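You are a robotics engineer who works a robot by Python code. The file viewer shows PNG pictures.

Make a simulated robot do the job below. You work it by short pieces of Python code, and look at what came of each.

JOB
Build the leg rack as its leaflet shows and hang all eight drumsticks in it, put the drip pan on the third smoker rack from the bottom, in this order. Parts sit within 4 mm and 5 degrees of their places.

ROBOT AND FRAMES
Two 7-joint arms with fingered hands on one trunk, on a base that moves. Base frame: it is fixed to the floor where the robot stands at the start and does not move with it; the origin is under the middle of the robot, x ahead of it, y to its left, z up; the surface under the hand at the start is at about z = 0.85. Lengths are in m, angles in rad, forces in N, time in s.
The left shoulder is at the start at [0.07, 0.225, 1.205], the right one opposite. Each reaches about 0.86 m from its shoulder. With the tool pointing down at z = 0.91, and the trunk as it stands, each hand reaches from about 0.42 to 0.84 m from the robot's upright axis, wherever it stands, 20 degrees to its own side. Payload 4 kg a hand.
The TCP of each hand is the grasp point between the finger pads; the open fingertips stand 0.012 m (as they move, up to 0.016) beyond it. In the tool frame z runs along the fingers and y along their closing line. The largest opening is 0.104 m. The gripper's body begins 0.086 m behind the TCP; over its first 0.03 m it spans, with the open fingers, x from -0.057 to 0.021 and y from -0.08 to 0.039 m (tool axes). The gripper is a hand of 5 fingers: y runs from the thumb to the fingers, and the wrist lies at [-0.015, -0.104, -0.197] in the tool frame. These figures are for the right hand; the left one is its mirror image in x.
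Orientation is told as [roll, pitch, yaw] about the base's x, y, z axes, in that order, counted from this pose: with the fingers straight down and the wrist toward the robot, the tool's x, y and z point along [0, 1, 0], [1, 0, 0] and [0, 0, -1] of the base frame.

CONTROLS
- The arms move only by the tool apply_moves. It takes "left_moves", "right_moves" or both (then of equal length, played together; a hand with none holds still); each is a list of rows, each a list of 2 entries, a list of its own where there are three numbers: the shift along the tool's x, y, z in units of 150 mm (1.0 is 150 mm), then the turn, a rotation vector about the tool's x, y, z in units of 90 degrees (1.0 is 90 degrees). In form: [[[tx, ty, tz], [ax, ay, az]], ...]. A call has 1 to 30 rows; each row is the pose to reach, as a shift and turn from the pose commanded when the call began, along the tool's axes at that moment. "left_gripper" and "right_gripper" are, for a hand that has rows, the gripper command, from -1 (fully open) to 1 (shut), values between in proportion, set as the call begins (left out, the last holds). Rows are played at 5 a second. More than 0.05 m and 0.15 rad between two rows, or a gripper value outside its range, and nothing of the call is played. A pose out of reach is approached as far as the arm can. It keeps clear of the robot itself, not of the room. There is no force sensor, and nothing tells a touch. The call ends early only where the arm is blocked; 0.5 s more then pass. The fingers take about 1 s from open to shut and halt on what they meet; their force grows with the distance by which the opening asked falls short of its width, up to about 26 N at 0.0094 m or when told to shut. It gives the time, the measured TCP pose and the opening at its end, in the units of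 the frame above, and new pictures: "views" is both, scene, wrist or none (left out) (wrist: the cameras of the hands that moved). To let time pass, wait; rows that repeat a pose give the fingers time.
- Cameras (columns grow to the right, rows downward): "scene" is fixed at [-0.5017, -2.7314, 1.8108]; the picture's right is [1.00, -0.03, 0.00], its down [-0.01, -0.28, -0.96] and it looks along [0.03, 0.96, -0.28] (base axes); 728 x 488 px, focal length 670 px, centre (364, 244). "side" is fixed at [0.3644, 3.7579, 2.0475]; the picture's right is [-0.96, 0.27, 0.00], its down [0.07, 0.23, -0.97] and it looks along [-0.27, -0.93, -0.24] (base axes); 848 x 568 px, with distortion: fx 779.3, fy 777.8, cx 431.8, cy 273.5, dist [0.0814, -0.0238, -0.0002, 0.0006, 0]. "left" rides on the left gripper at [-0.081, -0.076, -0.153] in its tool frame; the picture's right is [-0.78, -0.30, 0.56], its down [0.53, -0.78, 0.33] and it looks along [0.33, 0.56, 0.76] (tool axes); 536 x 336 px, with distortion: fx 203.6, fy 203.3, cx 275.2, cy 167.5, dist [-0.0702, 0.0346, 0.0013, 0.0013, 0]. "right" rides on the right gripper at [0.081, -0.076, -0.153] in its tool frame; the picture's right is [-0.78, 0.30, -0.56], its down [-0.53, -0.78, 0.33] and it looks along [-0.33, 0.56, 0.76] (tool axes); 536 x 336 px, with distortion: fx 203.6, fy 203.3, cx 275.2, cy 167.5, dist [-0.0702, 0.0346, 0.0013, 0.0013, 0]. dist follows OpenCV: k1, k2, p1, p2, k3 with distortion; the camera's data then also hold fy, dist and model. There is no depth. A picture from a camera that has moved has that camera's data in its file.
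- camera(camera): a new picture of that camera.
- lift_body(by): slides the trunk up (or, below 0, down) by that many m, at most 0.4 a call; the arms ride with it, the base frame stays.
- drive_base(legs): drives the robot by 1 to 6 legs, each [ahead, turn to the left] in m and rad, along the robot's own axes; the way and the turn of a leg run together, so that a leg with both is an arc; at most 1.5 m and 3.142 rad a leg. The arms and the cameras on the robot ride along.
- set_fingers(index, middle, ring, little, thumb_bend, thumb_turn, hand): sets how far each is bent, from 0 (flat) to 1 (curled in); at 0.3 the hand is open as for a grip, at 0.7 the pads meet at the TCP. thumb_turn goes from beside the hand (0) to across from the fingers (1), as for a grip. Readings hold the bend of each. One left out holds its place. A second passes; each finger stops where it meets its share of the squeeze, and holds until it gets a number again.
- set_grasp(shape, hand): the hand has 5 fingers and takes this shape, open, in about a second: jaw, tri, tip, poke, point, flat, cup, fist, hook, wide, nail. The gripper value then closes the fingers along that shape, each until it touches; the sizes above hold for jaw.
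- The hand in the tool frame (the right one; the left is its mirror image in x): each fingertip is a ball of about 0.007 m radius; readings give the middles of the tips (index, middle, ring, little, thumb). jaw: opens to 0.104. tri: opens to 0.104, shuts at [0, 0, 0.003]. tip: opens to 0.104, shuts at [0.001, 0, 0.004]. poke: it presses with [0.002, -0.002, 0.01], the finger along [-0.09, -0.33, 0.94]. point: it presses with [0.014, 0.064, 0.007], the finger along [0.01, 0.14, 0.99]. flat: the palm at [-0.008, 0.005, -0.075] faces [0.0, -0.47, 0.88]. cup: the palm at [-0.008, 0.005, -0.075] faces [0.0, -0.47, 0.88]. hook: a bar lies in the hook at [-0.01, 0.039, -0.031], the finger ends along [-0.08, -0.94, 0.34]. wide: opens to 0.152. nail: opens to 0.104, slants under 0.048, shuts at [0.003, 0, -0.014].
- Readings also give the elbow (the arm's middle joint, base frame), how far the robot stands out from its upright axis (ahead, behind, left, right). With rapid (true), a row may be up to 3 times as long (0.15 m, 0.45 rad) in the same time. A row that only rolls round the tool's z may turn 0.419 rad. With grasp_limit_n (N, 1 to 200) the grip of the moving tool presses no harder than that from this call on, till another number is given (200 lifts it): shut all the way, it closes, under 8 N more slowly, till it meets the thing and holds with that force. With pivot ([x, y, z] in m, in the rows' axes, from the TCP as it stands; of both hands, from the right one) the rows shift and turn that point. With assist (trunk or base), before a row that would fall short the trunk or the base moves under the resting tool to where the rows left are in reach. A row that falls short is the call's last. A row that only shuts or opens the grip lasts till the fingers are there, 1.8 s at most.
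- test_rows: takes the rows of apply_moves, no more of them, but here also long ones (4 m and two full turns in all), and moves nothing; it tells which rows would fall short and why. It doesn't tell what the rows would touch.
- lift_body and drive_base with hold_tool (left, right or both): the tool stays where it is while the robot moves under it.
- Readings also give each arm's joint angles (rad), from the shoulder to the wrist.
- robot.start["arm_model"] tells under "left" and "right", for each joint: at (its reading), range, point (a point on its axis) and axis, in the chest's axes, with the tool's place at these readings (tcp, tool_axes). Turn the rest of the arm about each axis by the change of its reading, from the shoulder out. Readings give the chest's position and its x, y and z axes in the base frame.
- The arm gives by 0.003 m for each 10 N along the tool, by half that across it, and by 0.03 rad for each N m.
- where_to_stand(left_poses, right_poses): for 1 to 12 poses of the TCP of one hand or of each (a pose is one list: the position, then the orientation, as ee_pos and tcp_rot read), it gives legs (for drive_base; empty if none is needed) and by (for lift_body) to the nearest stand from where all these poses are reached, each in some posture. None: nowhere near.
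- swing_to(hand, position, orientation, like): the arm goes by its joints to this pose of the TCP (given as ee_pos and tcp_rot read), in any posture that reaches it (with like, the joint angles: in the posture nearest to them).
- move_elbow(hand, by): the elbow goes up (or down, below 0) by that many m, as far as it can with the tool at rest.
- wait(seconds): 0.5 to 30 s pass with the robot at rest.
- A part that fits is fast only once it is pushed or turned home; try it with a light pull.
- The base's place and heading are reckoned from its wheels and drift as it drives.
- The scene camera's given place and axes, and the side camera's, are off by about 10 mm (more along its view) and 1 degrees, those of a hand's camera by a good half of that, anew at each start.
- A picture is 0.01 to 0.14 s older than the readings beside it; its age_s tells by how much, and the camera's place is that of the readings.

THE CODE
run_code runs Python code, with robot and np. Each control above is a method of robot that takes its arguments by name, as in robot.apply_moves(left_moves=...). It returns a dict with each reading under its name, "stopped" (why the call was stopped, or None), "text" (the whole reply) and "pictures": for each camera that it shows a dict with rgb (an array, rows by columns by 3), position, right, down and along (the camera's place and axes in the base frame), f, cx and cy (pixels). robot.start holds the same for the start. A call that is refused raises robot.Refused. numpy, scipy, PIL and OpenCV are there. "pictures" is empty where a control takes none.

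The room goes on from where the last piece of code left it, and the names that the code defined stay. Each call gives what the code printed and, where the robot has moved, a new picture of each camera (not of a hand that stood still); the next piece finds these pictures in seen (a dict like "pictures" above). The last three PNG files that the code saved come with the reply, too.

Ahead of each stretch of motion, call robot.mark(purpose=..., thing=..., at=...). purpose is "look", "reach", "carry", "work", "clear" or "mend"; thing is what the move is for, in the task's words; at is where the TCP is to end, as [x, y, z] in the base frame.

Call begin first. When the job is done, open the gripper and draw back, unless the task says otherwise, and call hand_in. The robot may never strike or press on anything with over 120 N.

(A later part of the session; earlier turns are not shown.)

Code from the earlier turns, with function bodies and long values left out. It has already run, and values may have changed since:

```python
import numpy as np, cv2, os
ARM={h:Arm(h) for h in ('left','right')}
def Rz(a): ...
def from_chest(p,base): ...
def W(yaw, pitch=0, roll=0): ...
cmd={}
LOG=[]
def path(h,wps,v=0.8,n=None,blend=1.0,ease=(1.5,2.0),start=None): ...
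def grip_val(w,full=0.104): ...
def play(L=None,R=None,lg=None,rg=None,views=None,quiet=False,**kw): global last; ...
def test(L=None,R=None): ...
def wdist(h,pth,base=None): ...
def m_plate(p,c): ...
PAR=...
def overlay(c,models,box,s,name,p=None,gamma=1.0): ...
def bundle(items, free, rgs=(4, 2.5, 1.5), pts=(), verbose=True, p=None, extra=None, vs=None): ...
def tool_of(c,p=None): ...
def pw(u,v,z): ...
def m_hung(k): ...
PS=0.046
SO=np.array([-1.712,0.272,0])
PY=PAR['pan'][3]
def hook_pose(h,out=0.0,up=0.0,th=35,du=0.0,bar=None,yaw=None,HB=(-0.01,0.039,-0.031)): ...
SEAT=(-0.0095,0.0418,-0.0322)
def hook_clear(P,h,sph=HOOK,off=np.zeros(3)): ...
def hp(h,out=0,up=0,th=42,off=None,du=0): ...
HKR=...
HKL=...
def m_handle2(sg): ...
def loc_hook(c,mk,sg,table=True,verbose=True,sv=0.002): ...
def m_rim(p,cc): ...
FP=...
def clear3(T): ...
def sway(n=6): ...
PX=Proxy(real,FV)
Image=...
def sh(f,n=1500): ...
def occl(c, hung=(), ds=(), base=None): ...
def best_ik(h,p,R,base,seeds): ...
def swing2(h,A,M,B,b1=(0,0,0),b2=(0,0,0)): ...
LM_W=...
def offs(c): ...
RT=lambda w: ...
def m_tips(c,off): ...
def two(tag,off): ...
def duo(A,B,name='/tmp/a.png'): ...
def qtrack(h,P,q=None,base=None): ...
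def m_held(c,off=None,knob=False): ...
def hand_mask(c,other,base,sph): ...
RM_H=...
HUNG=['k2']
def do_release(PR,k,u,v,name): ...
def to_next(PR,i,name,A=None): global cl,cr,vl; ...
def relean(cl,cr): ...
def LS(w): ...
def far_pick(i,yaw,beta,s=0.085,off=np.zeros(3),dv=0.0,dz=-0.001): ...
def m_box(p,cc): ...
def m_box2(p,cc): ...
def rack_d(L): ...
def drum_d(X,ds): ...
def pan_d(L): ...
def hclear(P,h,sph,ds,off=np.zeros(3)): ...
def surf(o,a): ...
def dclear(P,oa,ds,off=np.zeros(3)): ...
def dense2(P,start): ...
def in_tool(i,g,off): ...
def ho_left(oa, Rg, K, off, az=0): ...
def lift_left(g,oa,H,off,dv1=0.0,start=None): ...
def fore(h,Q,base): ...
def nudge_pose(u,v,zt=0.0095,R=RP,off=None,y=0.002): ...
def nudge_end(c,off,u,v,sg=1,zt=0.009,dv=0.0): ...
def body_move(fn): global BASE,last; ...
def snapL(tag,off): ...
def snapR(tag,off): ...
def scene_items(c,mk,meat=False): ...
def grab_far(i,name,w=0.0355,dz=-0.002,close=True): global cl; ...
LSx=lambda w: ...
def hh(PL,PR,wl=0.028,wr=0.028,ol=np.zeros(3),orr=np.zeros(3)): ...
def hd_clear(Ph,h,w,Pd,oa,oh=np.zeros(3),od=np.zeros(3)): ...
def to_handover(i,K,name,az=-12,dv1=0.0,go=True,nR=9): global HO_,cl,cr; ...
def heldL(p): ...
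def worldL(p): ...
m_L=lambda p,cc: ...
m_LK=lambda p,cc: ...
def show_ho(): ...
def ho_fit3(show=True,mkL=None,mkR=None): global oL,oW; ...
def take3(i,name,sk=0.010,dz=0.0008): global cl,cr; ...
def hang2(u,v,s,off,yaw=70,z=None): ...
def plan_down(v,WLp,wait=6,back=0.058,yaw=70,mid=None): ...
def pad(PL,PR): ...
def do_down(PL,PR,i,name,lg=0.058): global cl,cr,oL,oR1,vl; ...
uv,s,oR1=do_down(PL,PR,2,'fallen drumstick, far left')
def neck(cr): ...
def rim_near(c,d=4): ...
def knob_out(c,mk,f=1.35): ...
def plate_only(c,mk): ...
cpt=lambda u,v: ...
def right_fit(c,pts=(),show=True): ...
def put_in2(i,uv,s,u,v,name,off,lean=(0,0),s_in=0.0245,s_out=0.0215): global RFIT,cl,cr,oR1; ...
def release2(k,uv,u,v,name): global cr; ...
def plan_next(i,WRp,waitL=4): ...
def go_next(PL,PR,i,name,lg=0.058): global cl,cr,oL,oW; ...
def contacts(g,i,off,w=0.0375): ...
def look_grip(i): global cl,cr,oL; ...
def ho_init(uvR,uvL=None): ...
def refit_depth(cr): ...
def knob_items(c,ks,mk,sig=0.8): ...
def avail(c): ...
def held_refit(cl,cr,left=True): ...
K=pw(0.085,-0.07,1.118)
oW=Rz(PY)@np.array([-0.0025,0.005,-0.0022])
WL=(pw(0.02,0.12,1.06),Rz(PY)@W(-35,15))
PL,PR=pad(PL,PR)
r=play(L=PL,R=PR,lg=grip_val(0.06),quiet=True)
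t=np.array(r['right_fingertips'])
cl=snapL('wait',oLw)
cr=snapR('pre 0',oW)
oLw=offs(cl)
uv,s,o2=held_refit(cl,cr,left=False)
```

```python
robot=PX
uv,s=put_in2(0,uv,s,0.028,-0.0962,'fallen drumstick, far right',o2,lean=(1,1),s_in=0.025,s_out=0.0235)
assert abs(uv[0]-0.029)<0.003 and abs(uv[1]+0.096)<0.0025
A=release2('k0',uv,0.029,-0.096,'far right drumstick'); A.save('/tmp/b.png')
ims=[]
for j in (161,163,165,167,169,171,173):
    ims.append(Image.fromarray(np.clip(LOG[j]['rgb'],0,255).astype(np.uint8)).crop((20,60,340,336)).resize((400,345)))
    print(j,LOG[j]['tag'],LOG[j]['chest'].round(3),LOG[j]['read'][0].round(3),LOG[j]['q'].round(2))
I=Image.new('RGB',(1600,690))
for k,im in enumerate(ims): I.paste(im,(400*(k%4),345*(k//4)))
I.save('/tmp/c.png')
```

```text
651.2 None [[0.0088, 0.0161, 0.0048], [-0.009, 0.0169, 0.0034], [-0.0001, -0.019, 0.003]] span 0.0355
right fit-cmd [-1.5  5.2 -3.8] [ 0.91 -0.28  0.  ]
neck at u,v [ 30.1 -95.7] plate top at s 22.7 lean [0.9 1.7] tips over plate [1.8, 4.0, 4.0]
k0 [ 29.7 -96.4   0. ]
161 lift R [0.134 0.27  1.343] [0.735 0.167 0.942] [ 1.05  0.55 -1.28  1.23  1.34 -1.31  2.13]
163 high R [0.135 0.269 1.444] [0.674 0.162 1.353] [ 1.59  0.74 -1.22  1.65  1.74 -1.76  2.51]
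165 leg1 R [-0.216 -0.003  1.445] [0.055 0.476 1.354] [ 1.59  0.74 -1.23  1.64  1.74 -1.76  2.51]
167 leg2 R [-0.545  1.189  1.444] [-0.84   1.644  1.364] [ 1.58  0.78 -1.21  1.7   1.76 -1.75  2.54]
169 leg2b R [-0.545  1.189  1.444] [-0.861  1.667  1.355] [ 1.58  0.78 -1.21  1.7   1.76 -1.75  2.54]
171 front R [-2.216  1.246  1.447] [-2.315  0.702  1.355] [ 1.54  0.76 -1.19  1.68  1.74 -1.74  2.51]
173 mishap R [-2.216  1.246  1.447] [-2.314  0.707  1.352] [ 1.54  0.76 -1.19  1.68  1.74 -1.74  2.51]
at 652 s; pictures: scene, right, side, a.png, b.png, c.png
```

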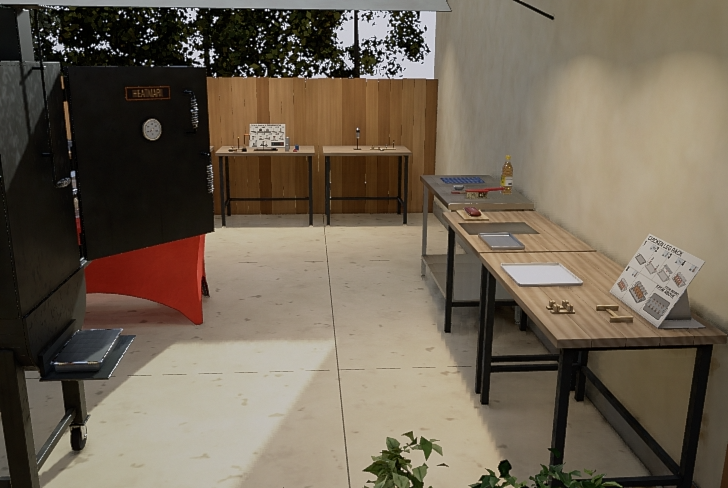

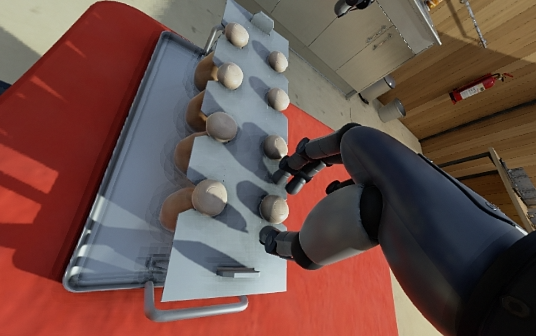

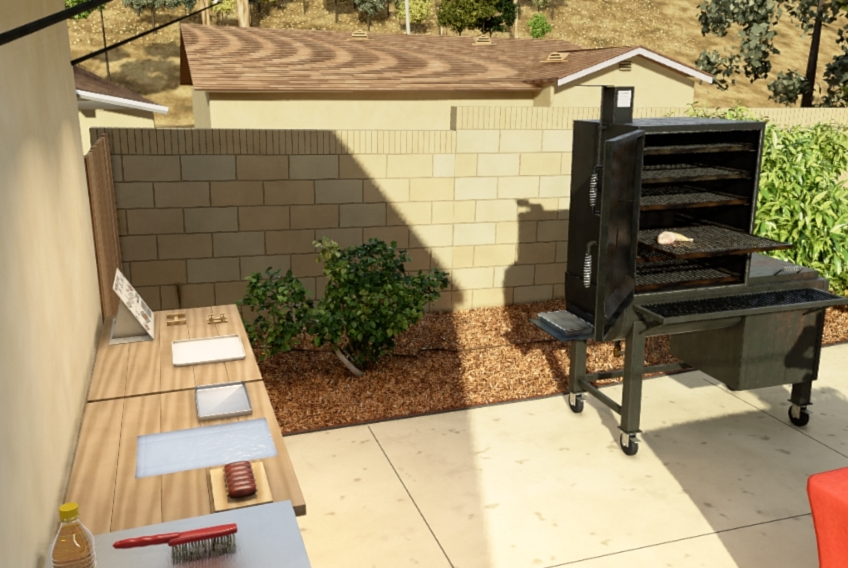

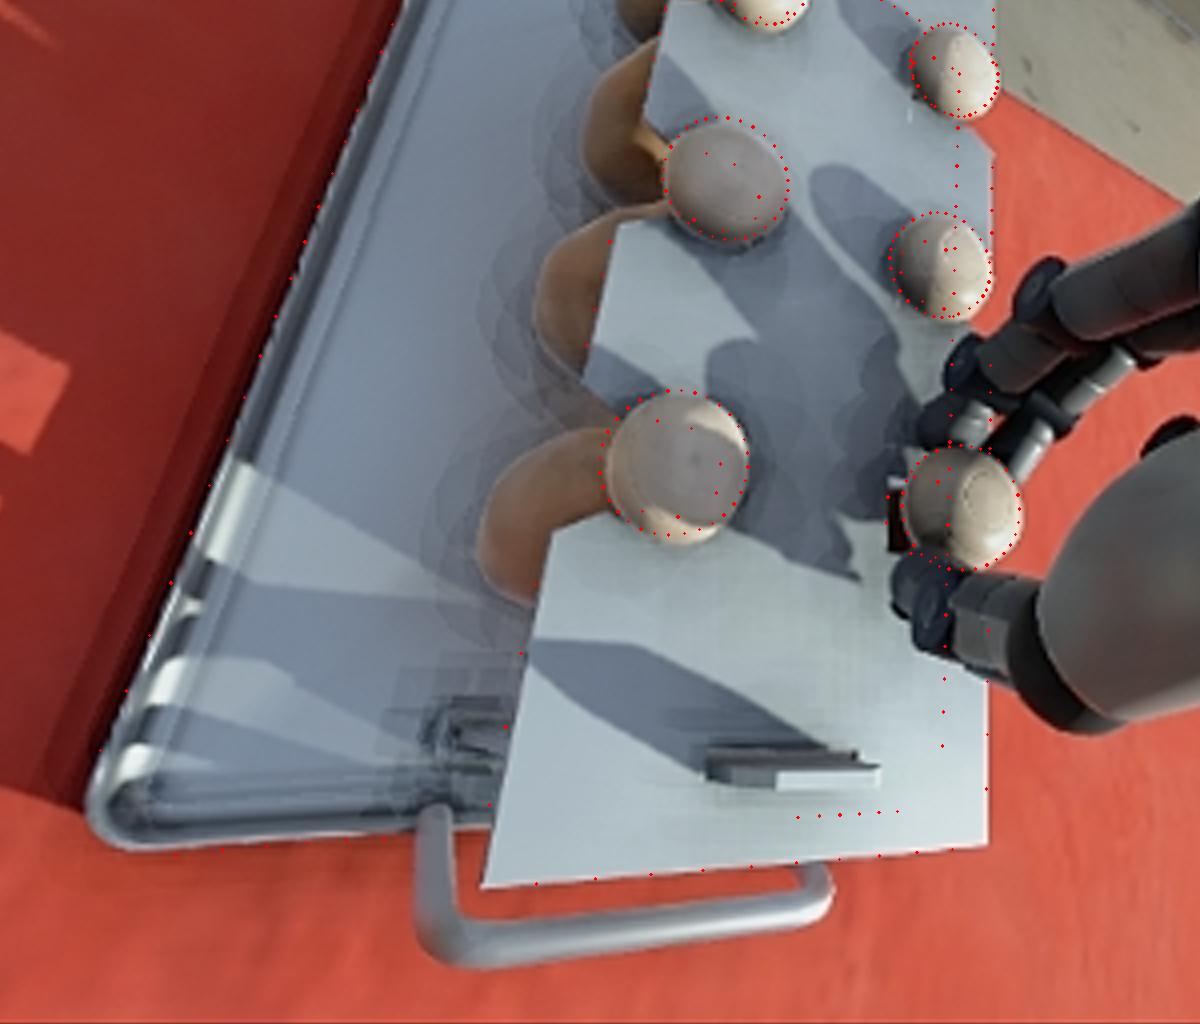

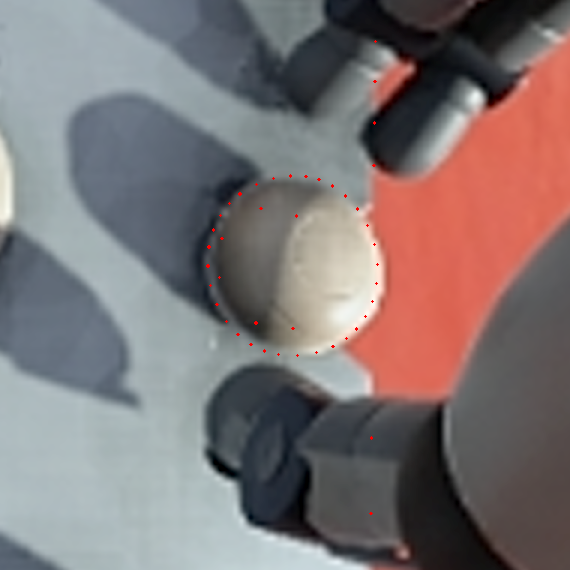

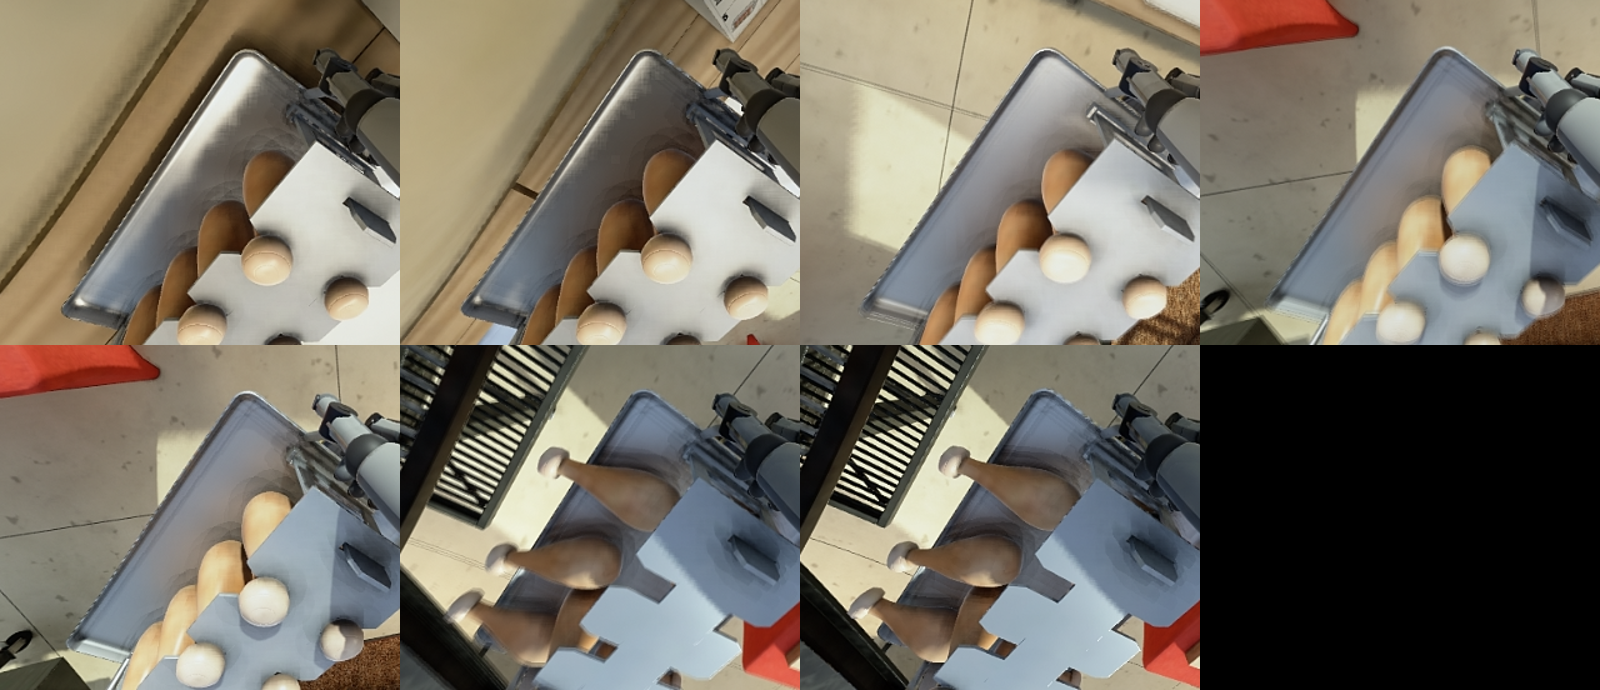

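```python
robot=PX
def hold_pose(h,D,zb,th=50,lat=0.0):   # robot frame; zb = height of the pan's bottom
    sg=1 if h=='left' else -1
    return hook_pose(h,0,0,th,0,bar=np.array([D,lat+sg*0.1847,zb+0.058]),yaw=0.0,HB=SEAT)
q0=np.array([1.05,0.55,-1.28,1.4,1.34,-1.31,2.2])
for chest,zb in ((1.118,0.80),(1.445,1.127),(1.445,1.25),(1.445,1.215)):
    for th in (50,):
        s_=''
        for D in (0.32,0.36,0.40,0.48,0.56,0.60,0.63,0.66):
            base=(0,0,0,chest); P=hold_pose('right',D,zb,th); q,e=best_ik('right',*P,base,[q0,[1.5,0.7,-1.2,1.65,1.7,-1.7,2.5],[1.7,0.5,-1.5,1.0,1.7,-1.5,2.4]]); el=from_chest(ARM['right'].fk(q,True)[2][3],base)
            s_+='\n   D %.2f w %.3f e %.3f q %s elb %s'%(D,wdist('right',[P],base)[0],e,q.round(2),el.round(2))
        print(chest,zb,th,s_)
for f in (clear3,): sh(f,1500)
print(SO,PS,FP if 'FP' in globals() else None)
```

```text
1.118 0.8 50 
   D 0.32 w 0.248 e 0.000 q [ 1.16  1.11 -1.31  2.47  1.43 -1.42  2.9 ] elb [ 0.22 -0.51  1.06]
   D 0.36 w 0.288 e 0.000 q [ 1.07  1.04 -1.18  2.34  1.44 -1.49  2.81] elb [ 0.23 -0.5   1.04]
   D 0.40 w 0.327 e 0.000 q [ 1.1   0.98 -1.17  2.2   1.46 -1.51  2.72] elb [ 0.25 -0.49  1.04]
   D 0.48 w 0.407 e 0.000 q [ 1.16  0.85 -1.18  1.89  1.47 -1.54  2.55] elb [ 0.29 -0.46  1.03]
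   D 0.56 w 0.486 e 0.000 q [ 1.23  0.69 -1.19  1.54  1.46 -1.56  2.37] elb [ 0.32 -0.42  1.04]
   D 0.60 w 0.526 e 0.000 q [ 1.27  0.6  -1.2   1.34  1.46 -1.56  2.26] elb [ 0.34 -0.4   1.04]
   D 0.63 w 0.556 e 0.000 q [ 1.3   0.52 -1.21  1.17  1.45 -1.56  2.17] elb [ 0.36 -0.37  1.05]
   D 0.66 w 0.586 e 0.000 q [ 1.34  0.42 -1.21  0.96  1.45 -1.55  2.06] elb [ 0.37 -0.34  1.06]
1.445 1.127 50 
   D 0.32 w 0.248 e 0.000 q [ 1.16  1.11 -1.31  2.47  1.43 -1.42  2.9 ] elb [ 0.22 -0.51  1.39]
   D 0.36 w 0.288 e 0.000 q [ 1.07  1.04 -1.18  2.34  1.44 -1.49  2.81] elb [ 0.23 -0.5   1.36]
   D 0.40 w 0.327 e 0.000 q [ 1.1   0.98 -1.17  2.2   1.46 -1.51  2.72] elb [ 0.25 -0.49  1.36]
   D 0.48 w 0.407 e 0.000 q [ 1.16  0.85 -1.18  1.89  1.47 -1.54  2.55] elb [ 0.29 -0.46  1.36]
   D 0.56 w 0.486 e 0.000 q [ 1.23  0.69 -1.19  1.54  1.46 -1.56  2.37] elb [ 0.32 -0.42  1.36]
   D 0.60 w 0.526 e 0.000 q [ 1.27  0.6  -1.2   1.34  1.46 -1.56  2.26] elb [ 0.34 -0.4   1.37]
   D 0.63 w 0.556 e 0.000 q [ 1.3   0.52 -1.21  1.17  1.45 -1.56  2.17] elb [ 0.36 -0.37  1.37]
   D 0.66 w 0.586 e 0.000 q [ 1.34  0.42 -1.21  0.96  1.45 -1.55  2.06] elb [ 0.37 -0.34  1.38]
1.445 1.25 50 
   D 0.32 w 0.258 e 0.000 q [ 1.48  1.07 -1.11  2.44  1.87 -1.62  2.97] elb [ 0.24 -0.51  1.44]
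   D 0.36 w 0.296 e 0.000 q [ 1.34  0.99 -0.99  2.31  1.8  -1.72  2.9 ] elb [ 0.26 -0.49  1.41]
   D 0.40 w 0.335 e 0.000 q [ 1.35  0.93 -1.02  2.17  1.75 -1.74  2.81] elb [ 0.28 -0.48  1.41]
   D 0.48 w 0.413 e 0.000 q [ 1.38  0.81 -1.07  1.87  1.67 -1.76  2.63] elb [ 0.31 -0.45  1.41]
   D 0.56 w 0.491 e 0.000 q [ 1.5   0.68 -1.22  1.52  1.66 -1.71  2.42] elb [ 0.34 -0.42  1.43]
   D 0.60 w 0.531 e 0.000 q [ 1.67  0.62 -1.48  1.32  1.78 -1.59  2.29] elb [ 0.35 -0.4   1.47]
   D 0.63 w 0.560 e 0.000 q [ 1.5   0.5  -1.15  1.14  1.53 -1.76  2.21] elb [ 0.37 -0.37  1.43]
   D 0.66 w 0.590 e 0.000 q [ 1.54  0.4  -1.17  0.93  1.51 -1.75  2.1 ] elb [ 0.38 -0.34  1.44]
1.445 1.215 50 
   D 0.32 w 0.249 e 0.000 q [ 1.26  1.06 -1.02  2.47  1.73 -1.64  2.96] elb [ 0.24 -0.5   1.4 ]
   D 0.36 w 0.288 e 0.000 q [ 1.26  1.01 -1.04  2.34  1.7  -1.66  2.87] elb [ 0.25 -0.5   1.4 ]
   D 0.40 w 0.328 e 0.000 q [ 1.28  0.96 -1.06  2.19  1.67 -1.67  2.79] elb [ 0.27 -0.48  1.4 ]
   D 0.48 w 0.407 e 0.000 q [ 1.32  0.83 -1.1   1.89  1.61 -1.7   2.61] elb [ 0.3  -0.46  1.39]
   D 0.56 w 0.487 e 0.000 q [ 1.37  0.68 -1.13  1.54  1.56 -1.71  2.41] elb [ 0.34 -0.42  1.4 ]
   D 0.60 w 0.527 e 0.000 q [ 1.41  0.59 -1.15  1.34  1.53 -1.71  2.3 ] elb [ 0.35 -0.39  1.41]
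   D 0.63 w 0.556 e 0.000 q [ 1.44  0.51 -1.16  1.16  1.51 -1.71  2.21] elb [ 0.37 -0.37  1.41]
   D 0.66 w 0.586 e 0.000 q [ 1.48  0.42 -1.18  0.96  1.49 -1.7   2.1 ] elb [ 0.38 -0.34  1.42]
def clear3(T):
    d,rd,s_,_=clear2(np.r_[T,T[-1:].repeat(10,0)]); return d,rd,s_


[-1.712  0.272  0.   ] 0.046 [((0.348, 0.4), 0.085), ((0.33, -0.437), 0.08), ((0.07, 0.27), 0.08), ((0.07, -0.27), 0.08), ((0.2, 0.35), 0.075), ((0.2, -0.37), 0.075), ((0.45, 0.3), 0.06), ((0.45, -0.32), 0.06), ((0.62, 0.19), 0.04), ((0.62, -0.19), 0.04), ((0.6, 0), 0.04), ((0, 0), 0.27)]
at 652 s; pictures: none, as the robot has not moved
```

```python
robot=PX
OFF={'left':Rz(PY)@np.array([-0.004,0.001,-0.002]),'right':Rz(PY)@np.array([-0.004,0.004,-0.002])}
T0={h:hp(h,0.03,0.115,30,off=OFF[h]) for h in ('left','right')}
p,R=cmd['right']; up=(p+[0,0,0.035],R); MR=(pw(0.02,-0.14,1.04),Rz(PY)@W(0,8))
PR=path('right',[up]+swing2('right',up,MR,T0['right']),v=0.95,ease=(2,2.5),blend=0.7)
ML=(pw(0.02,0.16,1.05),Rz(PY)@W(20,8)); PL=path('left',swing2('left',cmd['left'],ML,T0['left']),n=len(PR),ease=(2,2.5))
print(len(PR),hclear(PR,'right',LS(0.026),HUNG,oR1).T[1:],hclear(PL,'left',LS(0.037),HUNG).min(0),hh(PL,PR,0.037,0.026).min(),wdist('left',PL).min(),wdist('right',PR).min())
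for h,P in (('left',PL),('right',PR)):
    Q,E,EL=qtrack(h,P); print(h,Q[-1].round(2),E.max().round(3),np.abs(np.diff(Q,axis=0)).max().round(2),EL[-1].round(2))
t=test(L=PL,R=PR); print(t[:100]); assert 'every row' in t
assert hclear(PR,'right',LS(0.026),HUNG,oR1)[1:].min()>=12 and hclear(PL,'left',LS(0.037),HUNG).min()>=12
robot.mark(purpose='reach',thing='drip pan',at=list(map(float,T0['right'][0])))
r=play(L=PL,R=PR,quiet=True); print(r['time_s'],r['stopped'],r['left_joint angles'],r['right_joint angles'])
cl=snapL('pre hook',OFF['left']); cr=snapR('pre hook',OFF['right'])
for c,mk in ((cl,LM_W),(cr,RM_H)):
    bundle(plate_only(c,mk),['v%d'%c['id']],rgs=(5,3,1.5),vs=np.array([.003]*3+[.008]*3),verbose=False); offs(c)
overlay(cl,[m_plate,m_rim]+[m_hung(k) for k in HUNG],(230,120,500,336),4,'/tmp/a.png'); overlay(cr,[m_plate,m_rim]+[m_hung(k) for k in HUNG],(40,120,330,336),4,'/tmp/b.png')
```

```text
23 [[14 31 36 38 40 41 41 41 41 41 38 36 34 33 32 32 32 32 32 34 32 30 29]
 [ 9 29 31 33 35 38 42 47 51 55 56 58 60 61 62 62 61 60 58 56 54 53 53]] [125  36  57] 68.0 0.3020862984620425 0.3103427338029049
left [ 1.25  0.71 -1.11  1.88  1.35 -1.99  2.66] 0.0 0.11 [0.52 0.71 1.15]
right [ 1.39  0.75 -1.29  1.87  1.43 -1.86  2.64] 0.0 0.24 [ 0.59 -0.15  1.19]
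every row is in reach
left fingertips at the last pose, as now bent (base frame): [[-3.04, 1.741, 0.
657.7 None [1.491, 0.761, -1.4, 1.895, 1.501, -1.812, 2.705] [1.515, 0.766, -1.428, 1.876, 1.513, -1.785, 2.662]
left fit-cmd [-4.2  1.5 -3.4] [0.15 0.07 0.37]
right fit-cmd [-2.9  6.7  0.2] [ 0.24 -0.09 -0.17]
at 658 s; pictures: scene, right, left, side, a.png, b.png
```

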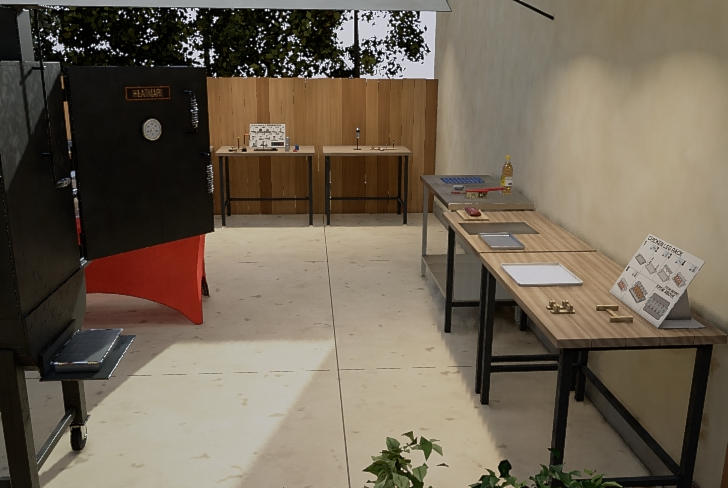

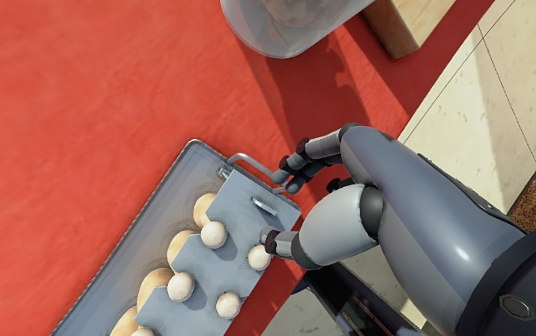

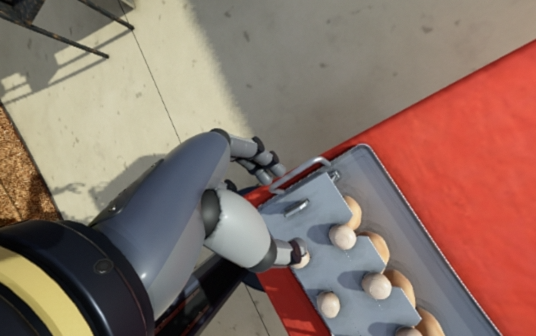

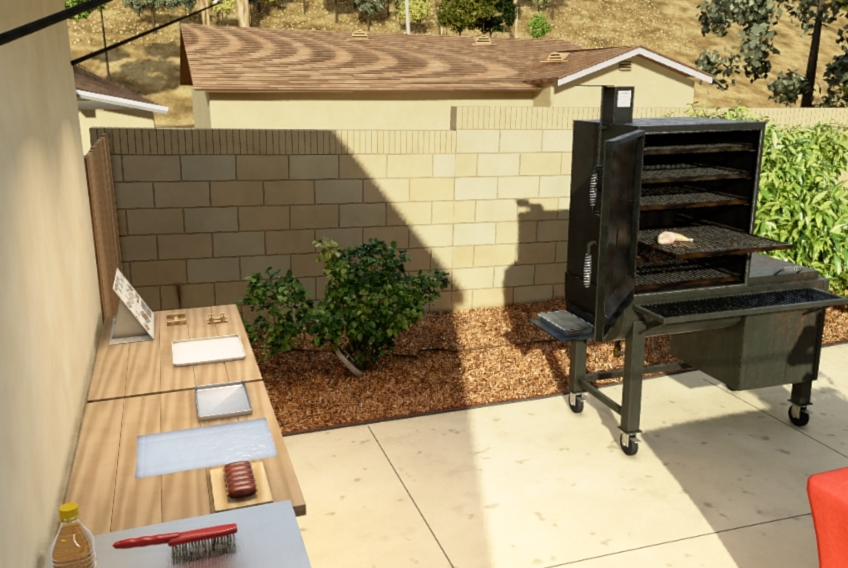

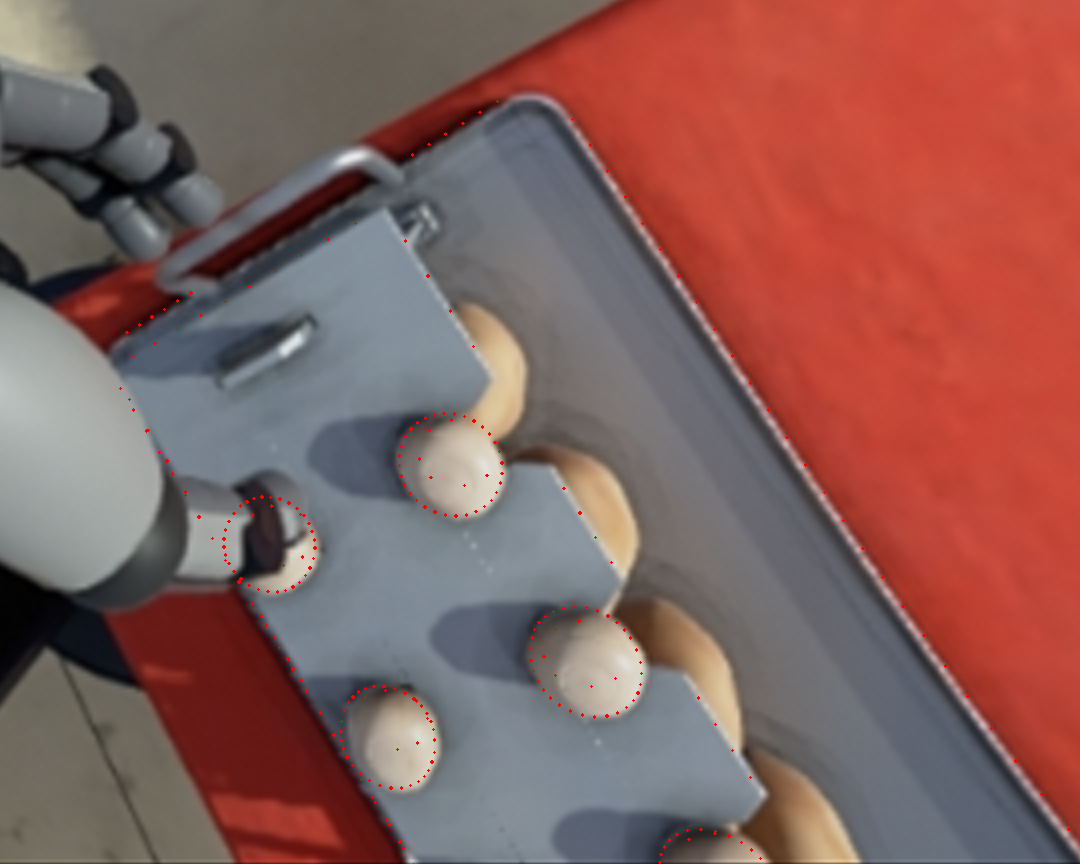

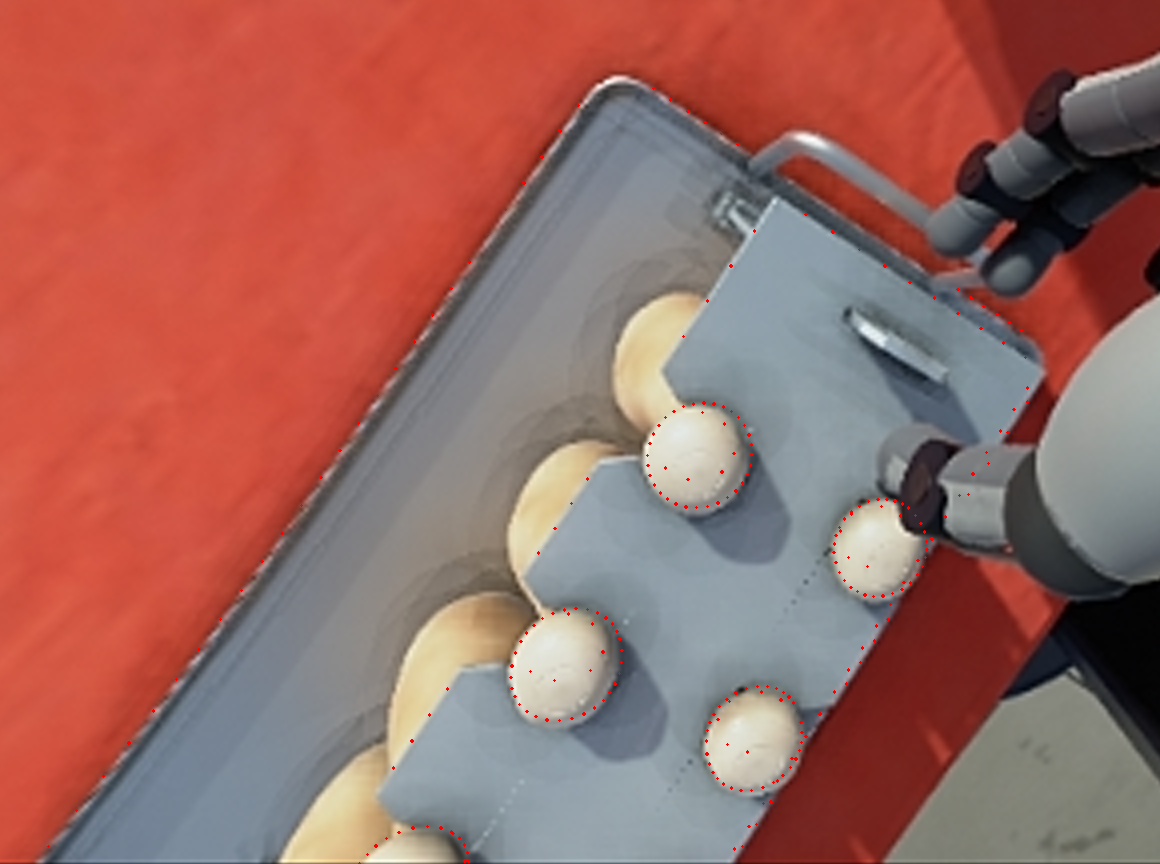

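```python
robot=PX
for h in ('left','right'):
    robot.set_grasp(shape='hook',hand=h); r=robot.set_fingers(little=0.18,hand=h); print(r['time_s'],r[h+'_bend'],r[h+'_fingertips'])
last=r
print(LOG[187]['tips'].tolist(),LOG[188]['tips'].tolist())
OFF={'left':Rz(PY)@np.array([-0.004,0.0012,-0.0025]),'right':Rz(PY)@np.array([-0.0032,0.0058,-0.001])}
assert np.abs(np.array(r['left_fingertips'])-LOG[187]['tips']).max()<0.005 and np.abs(np.array(r['right_fingertips'])-LOG[188]['tips']).max()<0.005
P={h:path(h,[hp(h,0.039,0.03,30,off=OFF[h]),hp(h,0.037,-0.005,32,off=OFF[h])],n=6,ease=(1.5,2.5)) for h in ('left','right')}
for h in P: print(h,hook_clear(P[h],h,off=OFF[h]).min(0))
t=test(L=P['left'],R=P['right']); assert 'every row' in t,t
r=play(L=P['left'],R=P['right'],grasp_limit_n=200,quiet=True); print(r['time_s'],r['stopped'],r['left_bend'],r['right_bend'])
cl=snapL('entry',OFF['left']); cr=snapR('entry',OFF['right'])
def loc2(show=True,upd=True):
    for c,mk in ((cl,HKL),(cr,HKR)):
        bundle(plate_only(c,mk)+[(c,m_hung(k),'nrb','out',3,1.5,mk) for k in HUNG],['v%d'%c['id']],rgs=(4,2.5,1.5),vs=np.array([.003]*3+[.008]*3),verbose=False); o=offs(c)
        if upd: OFF[c['h']]=o
    if show: duo(overlay(cl,[m_plate,m_rim]+[m_hung(k) for k in HUNG],(250,80,480,336),3.3,None),overlay(cr,[m_plate,m_rim]+[m_hung(k) for k in HUNG],(60,80,310,336),3.3,None))
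loc2()
```

```text
660.6 [0.59, 0.52, 0.58, 0.61, 0.74, 0.14] [[-0.0078, 0.033, -0.0163], [0.0096, 0.0363, -0.0106], [0.0279, 0.0306, -0.0152], [0.0448, 0.026, -0.0243], [-0.0486, 0.0491, -0.0412]]
663.5 [0.59, 0.52, 0.58, 0.64, 0.78, 0.13] [[0.0083, 0.0332, -0.0165], [-0.0104, 0.0369, -0.0109], [-0.0278, 0.031, -0.0153], [-0.0445, 0.0239, -0.0267], [0.0508, 0.0474, -0.0422]]
[[-0.008, 0.0326, -0.017], [0.0098, 0.0367, -0.0098], [0.0279, 0.0309, -0.017], [0.0491, 0.0653, -0.025], [-0.0496, 0.048, -0.0411]] [[0.0083, 0.0333, -0.0159], [-0.0116, 0.0369, -0.0102], [-0.0277, 0.0309, -0.0167], [-0.0501, 0.0651, -0.0241], [0.0494, 0.0498, -0.0424]]
Traceback (most recent call last):
  File "code305", line 7, in <module>
    assert np.abs(np.array(r['left_fingertips'])-LOG[187]['tips']).max()<0.005 and np.abs(np.array(r['right_fingertips'])-LOG[188]['tips']).max()<0.005
           ^^^^^^^^^^^^^^^^^^^^^^^^^^^^^^^^^^^^^^^^^^^^^^^^^^^^^^^^^^^^^^^^^^^^^^^^^^^^^^^^^^^^^^^^^^^^^^^^^^^^^^^^^^^^^^^^^^^^^^^^^^^^^^^^^^^^^^^^^^^^
AssertionError
at 663 s; pictures: scene, left, side
```

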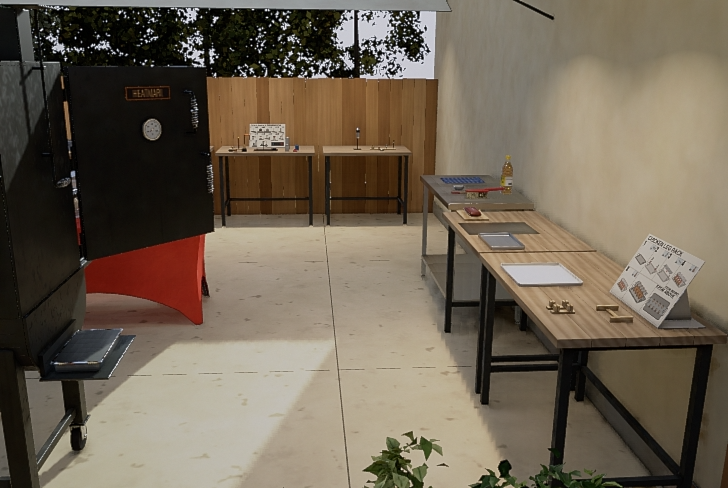

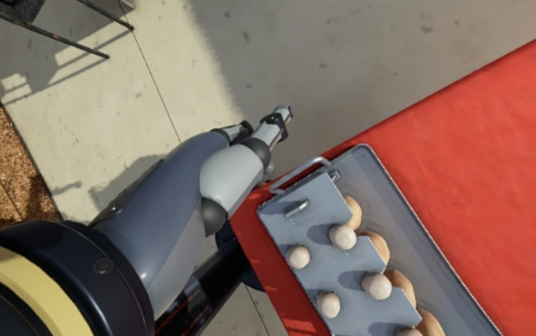

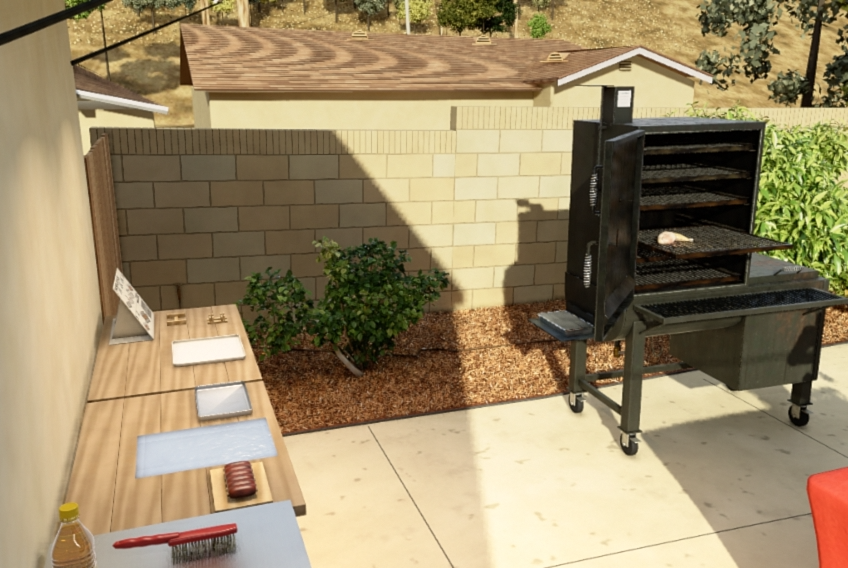

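```python
robot=PX
P={h:path(h,[hp(h,0.039,0.03,30,off=OFF[h]),hp(h,0.037,-0.005,32,off=OFF[h])],n=7,ease=(2,2.5)) for h in ('left','right')}
for h in P: print(h,hook_clear(P[h],h,off=OFF[h]).min(0))
t=test(L=P['left'],R=P['right']); assert 'every row' in t,t
r=play(L=P['left'],R=P['right'],grasp_limit_n=200,quiet=True); print(r['time_s'],r['stopped'],r['left_bend'],r['right_bend'])
cl=snapL('entry',OFF['left']); cr=snapR('entry',OFF['right'])
def loc2(show=True,upd=True):
    for c,mk in ((cl,HKL),(cr,HKR)):
        bundle(plate_only(c,mk)+[(c,m_hung(k),'nrb','out',3,1.5,mk) for k in HUNG],['v%d'%c['id']],rgs=(4,2.5,1.5),vs=np.array([.003]*3+[.008]*3),verbose=False); o=offs(c)
        if upd: OFF[c['h']]=o
    if show: duo(overlay(cl,[m_plate,m_rim]+[m_hung(k) for k in HUNG],(250,80,480,336),3.3,None),overlay(cr,[m_plate,m_rim]+[m_hung(k) for k in HUNG],(60,80,310,336),3.3,None))
loc2()
```

```text
left [ 11  22  25  24 391]
right [11 22 26 24  3]
665.4 None [0.59, 0.52, 0.58, 0.25, 0.74, 0.14] [0.59, 0.52, 0.58, 0.43, 0.78, 0.13]
left fit-cmd [-3.7  2.8 -3.4] [-0.23 -0.01  0.07]
right fit-cmd [-1.5  6.2 -2. ] [ 0.52 -0.3  -0.15]
at 665 s; pictures: scene, right, left, side, a.png
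```

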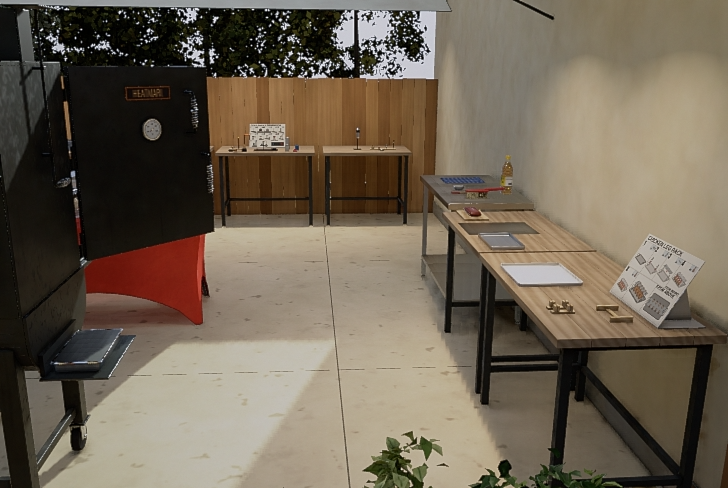

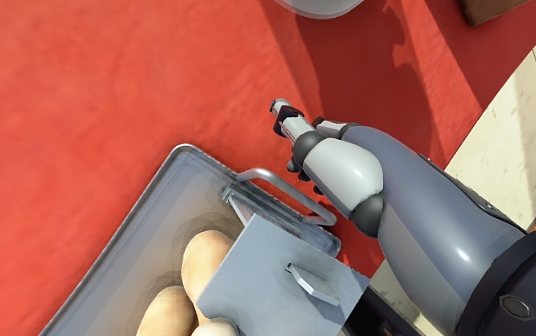

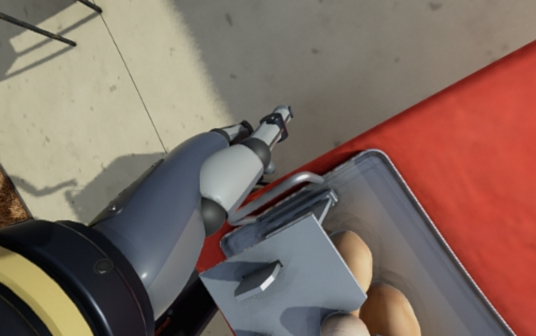

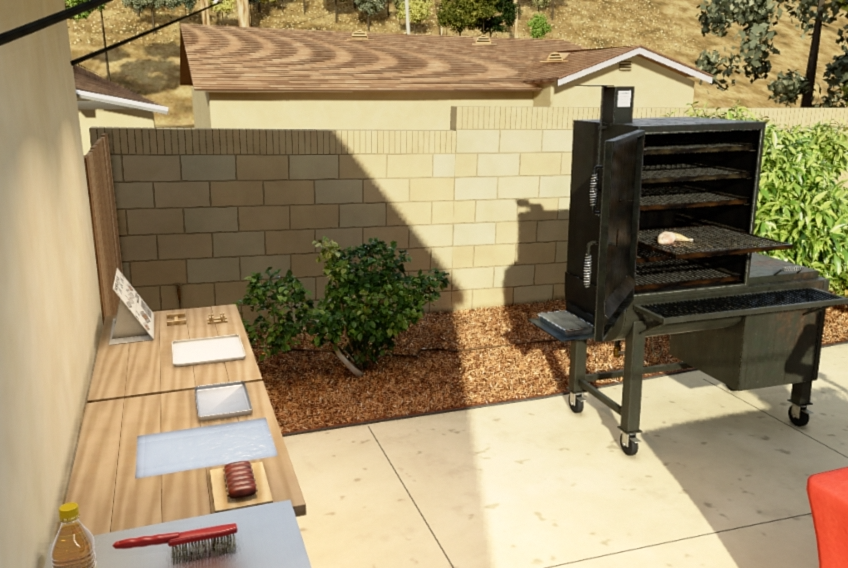

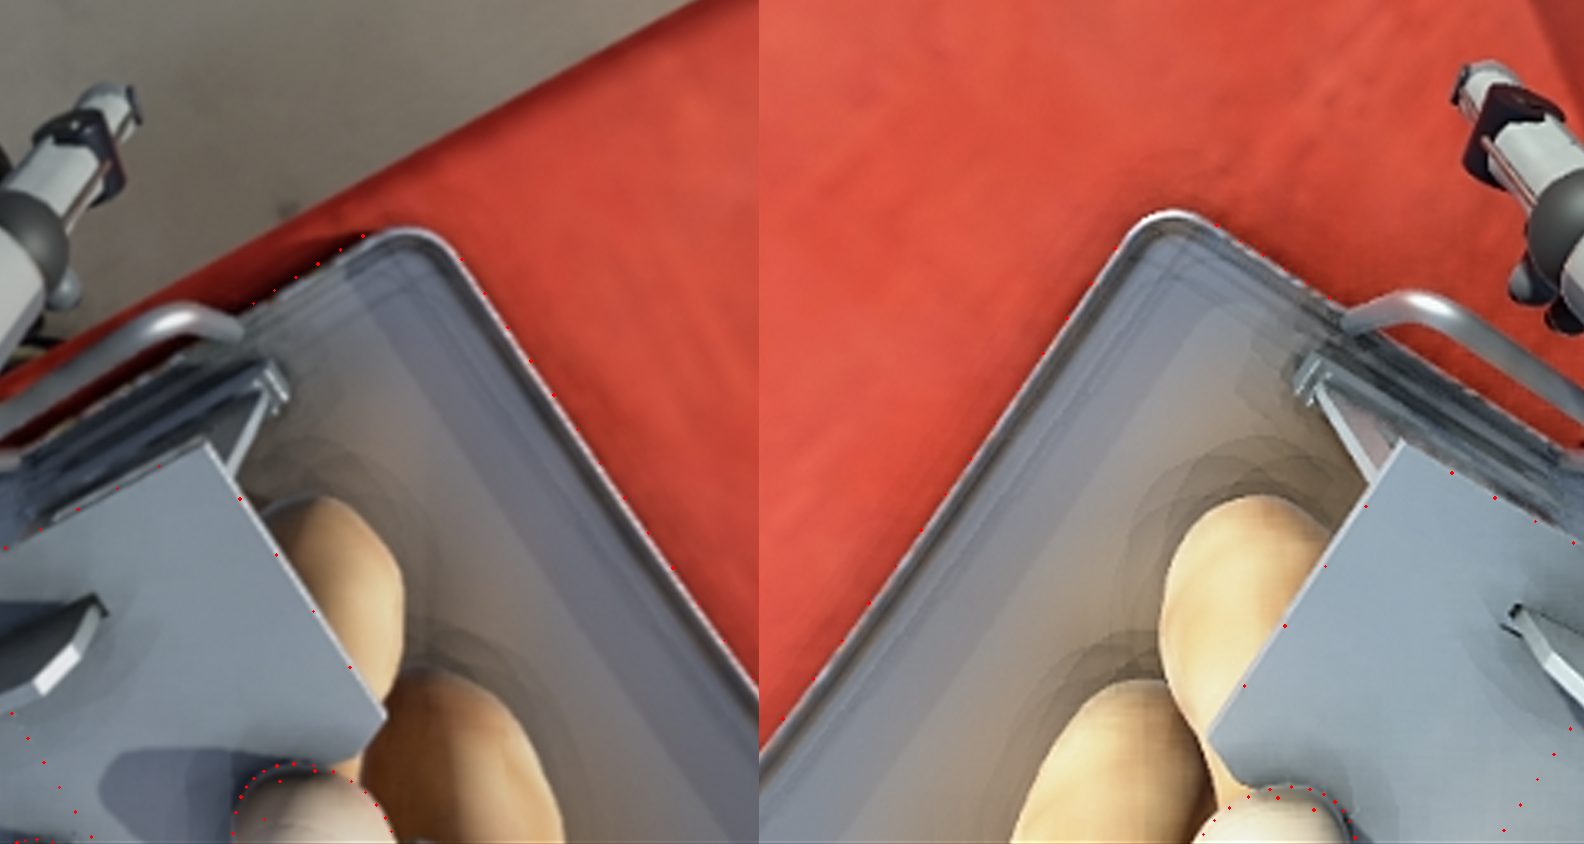

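```python
robot=PX
sh(loc_hook,900); sh(m_handle2,500)
r=robot.camera(camera='right'); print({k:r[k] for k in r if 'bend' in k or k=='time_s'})
for j in (156,157,158,159,187,188):
    c=LOG[j]; pt,Rt=tool_of(c); sg=1 if c['h']=='left' else -1; print(j,c['tag'],'bar in tool',(Rt.T@(pw(0,sg*0.1847-0.0013,0.91)-pt)).round(4))
```

```text
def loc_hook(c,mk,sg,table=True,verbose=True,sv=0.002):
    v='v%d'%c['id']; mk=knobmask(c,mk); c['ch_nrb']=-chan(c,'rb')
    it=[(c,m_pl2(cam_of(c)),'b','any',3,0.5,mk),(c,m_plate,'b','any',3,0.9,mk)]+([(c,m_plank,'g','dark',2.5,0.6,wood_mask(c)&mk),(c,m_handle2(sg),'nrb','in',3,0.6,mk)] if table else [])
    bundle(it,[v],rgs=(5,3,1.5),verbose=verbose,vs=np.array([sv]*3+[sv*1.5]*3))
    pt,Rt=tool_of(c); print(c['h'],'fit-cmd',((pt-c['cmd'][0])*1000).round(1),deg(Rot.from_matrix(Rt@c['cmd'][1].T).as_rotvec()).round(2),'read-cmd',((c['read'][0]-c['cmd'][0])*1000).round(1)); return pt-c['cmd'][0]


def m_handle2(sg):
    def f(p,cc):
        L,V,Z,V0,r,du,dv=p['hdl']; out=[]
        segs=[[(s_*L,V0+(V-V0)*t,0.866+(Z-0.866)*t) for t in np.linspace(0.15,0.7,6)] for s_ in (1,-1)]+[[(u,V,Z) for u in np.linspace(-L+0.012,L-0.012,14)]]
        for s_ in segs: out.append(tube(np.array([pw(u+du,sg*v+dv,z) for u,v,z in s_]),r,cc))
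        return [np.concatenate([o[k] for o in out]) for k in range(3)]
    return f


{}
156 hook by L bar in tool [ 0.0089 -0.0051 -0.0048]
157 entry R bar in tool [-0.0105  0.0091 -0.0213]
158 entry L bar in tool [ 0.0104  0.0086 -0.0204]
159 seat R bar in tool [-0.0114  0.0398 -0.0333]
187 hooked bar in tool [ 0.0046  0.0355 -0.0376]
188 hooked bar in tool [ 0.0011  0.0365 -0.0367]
at 665 s; pictures: none, as the robot has not moved
```

```python
robot=PX
cl=snapL('entry',OFF['left']); cr=snapR('entry',OFF['right'])
def loc3(show=True,upd=True,hdl=True):
    for c,mk,sg in ((cl,HKL,1),(cr,HKR,-1)):
        it=plate_only(c,mk)+[(c,m_hung(k),'nrb','out',3,1.5,mk) for k in HUNG]+([(c,m_handle2(sg),'nrb','in',6,0.6,occl(c,[],[],mk))] if hdl else [])
        bundle(it,['v%d'%c['id']],rgs=(4,2.5,1.5),vs=np.array([.003]*3+[.008]*3),verbose=False); o=offs(c)
        pt,Rt=tool_of(c); print('  bar in tool',(Rt.T@(pw(0,sg*0.1847-0.0013,0.91)-pt)).round(4))
        if upd: OFF[c['h']]=o
    if show: duo(overlay(cl,[m_plate,m_rim,m_handle2(1)]+[m_hung(k) for k in HUNG],(190,90,420,320),3.5,None),overlay(cr,[m_plate,m_rim,m_handle2(-1)]+[m_hung(k) for k in HUNG],(140,90,370,320),3.5,None))
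loc3()
print(robot.test_rows(right_moves=[[[0,0,0],[0,0,0]]])['text'][:400])
```

```text
left fit-cmd [-3.4  3.4 -3.6] [-0.63  0.17 -0.02]
  bar in tool [ 0.0101  0.0052 -0.0166]
right fit-cmd [-1.6  6.6 -2. ] [ 0.17 -0.4  -0.21]
  bar in tool [-0.0109  0.0079 -0.0182]
every row is in reach
right fingertips at the last pose, as now bent (base frame): [[-2.649, 1.818, 0.785], [-2.645, 1.801, 0.779], [-2.645, 1.782, 0.786], [-2.627, 1.765, 0.78], [-2.631, 1.864, 0.799]]
at 665 s; pictures: scene, side, a.png
```

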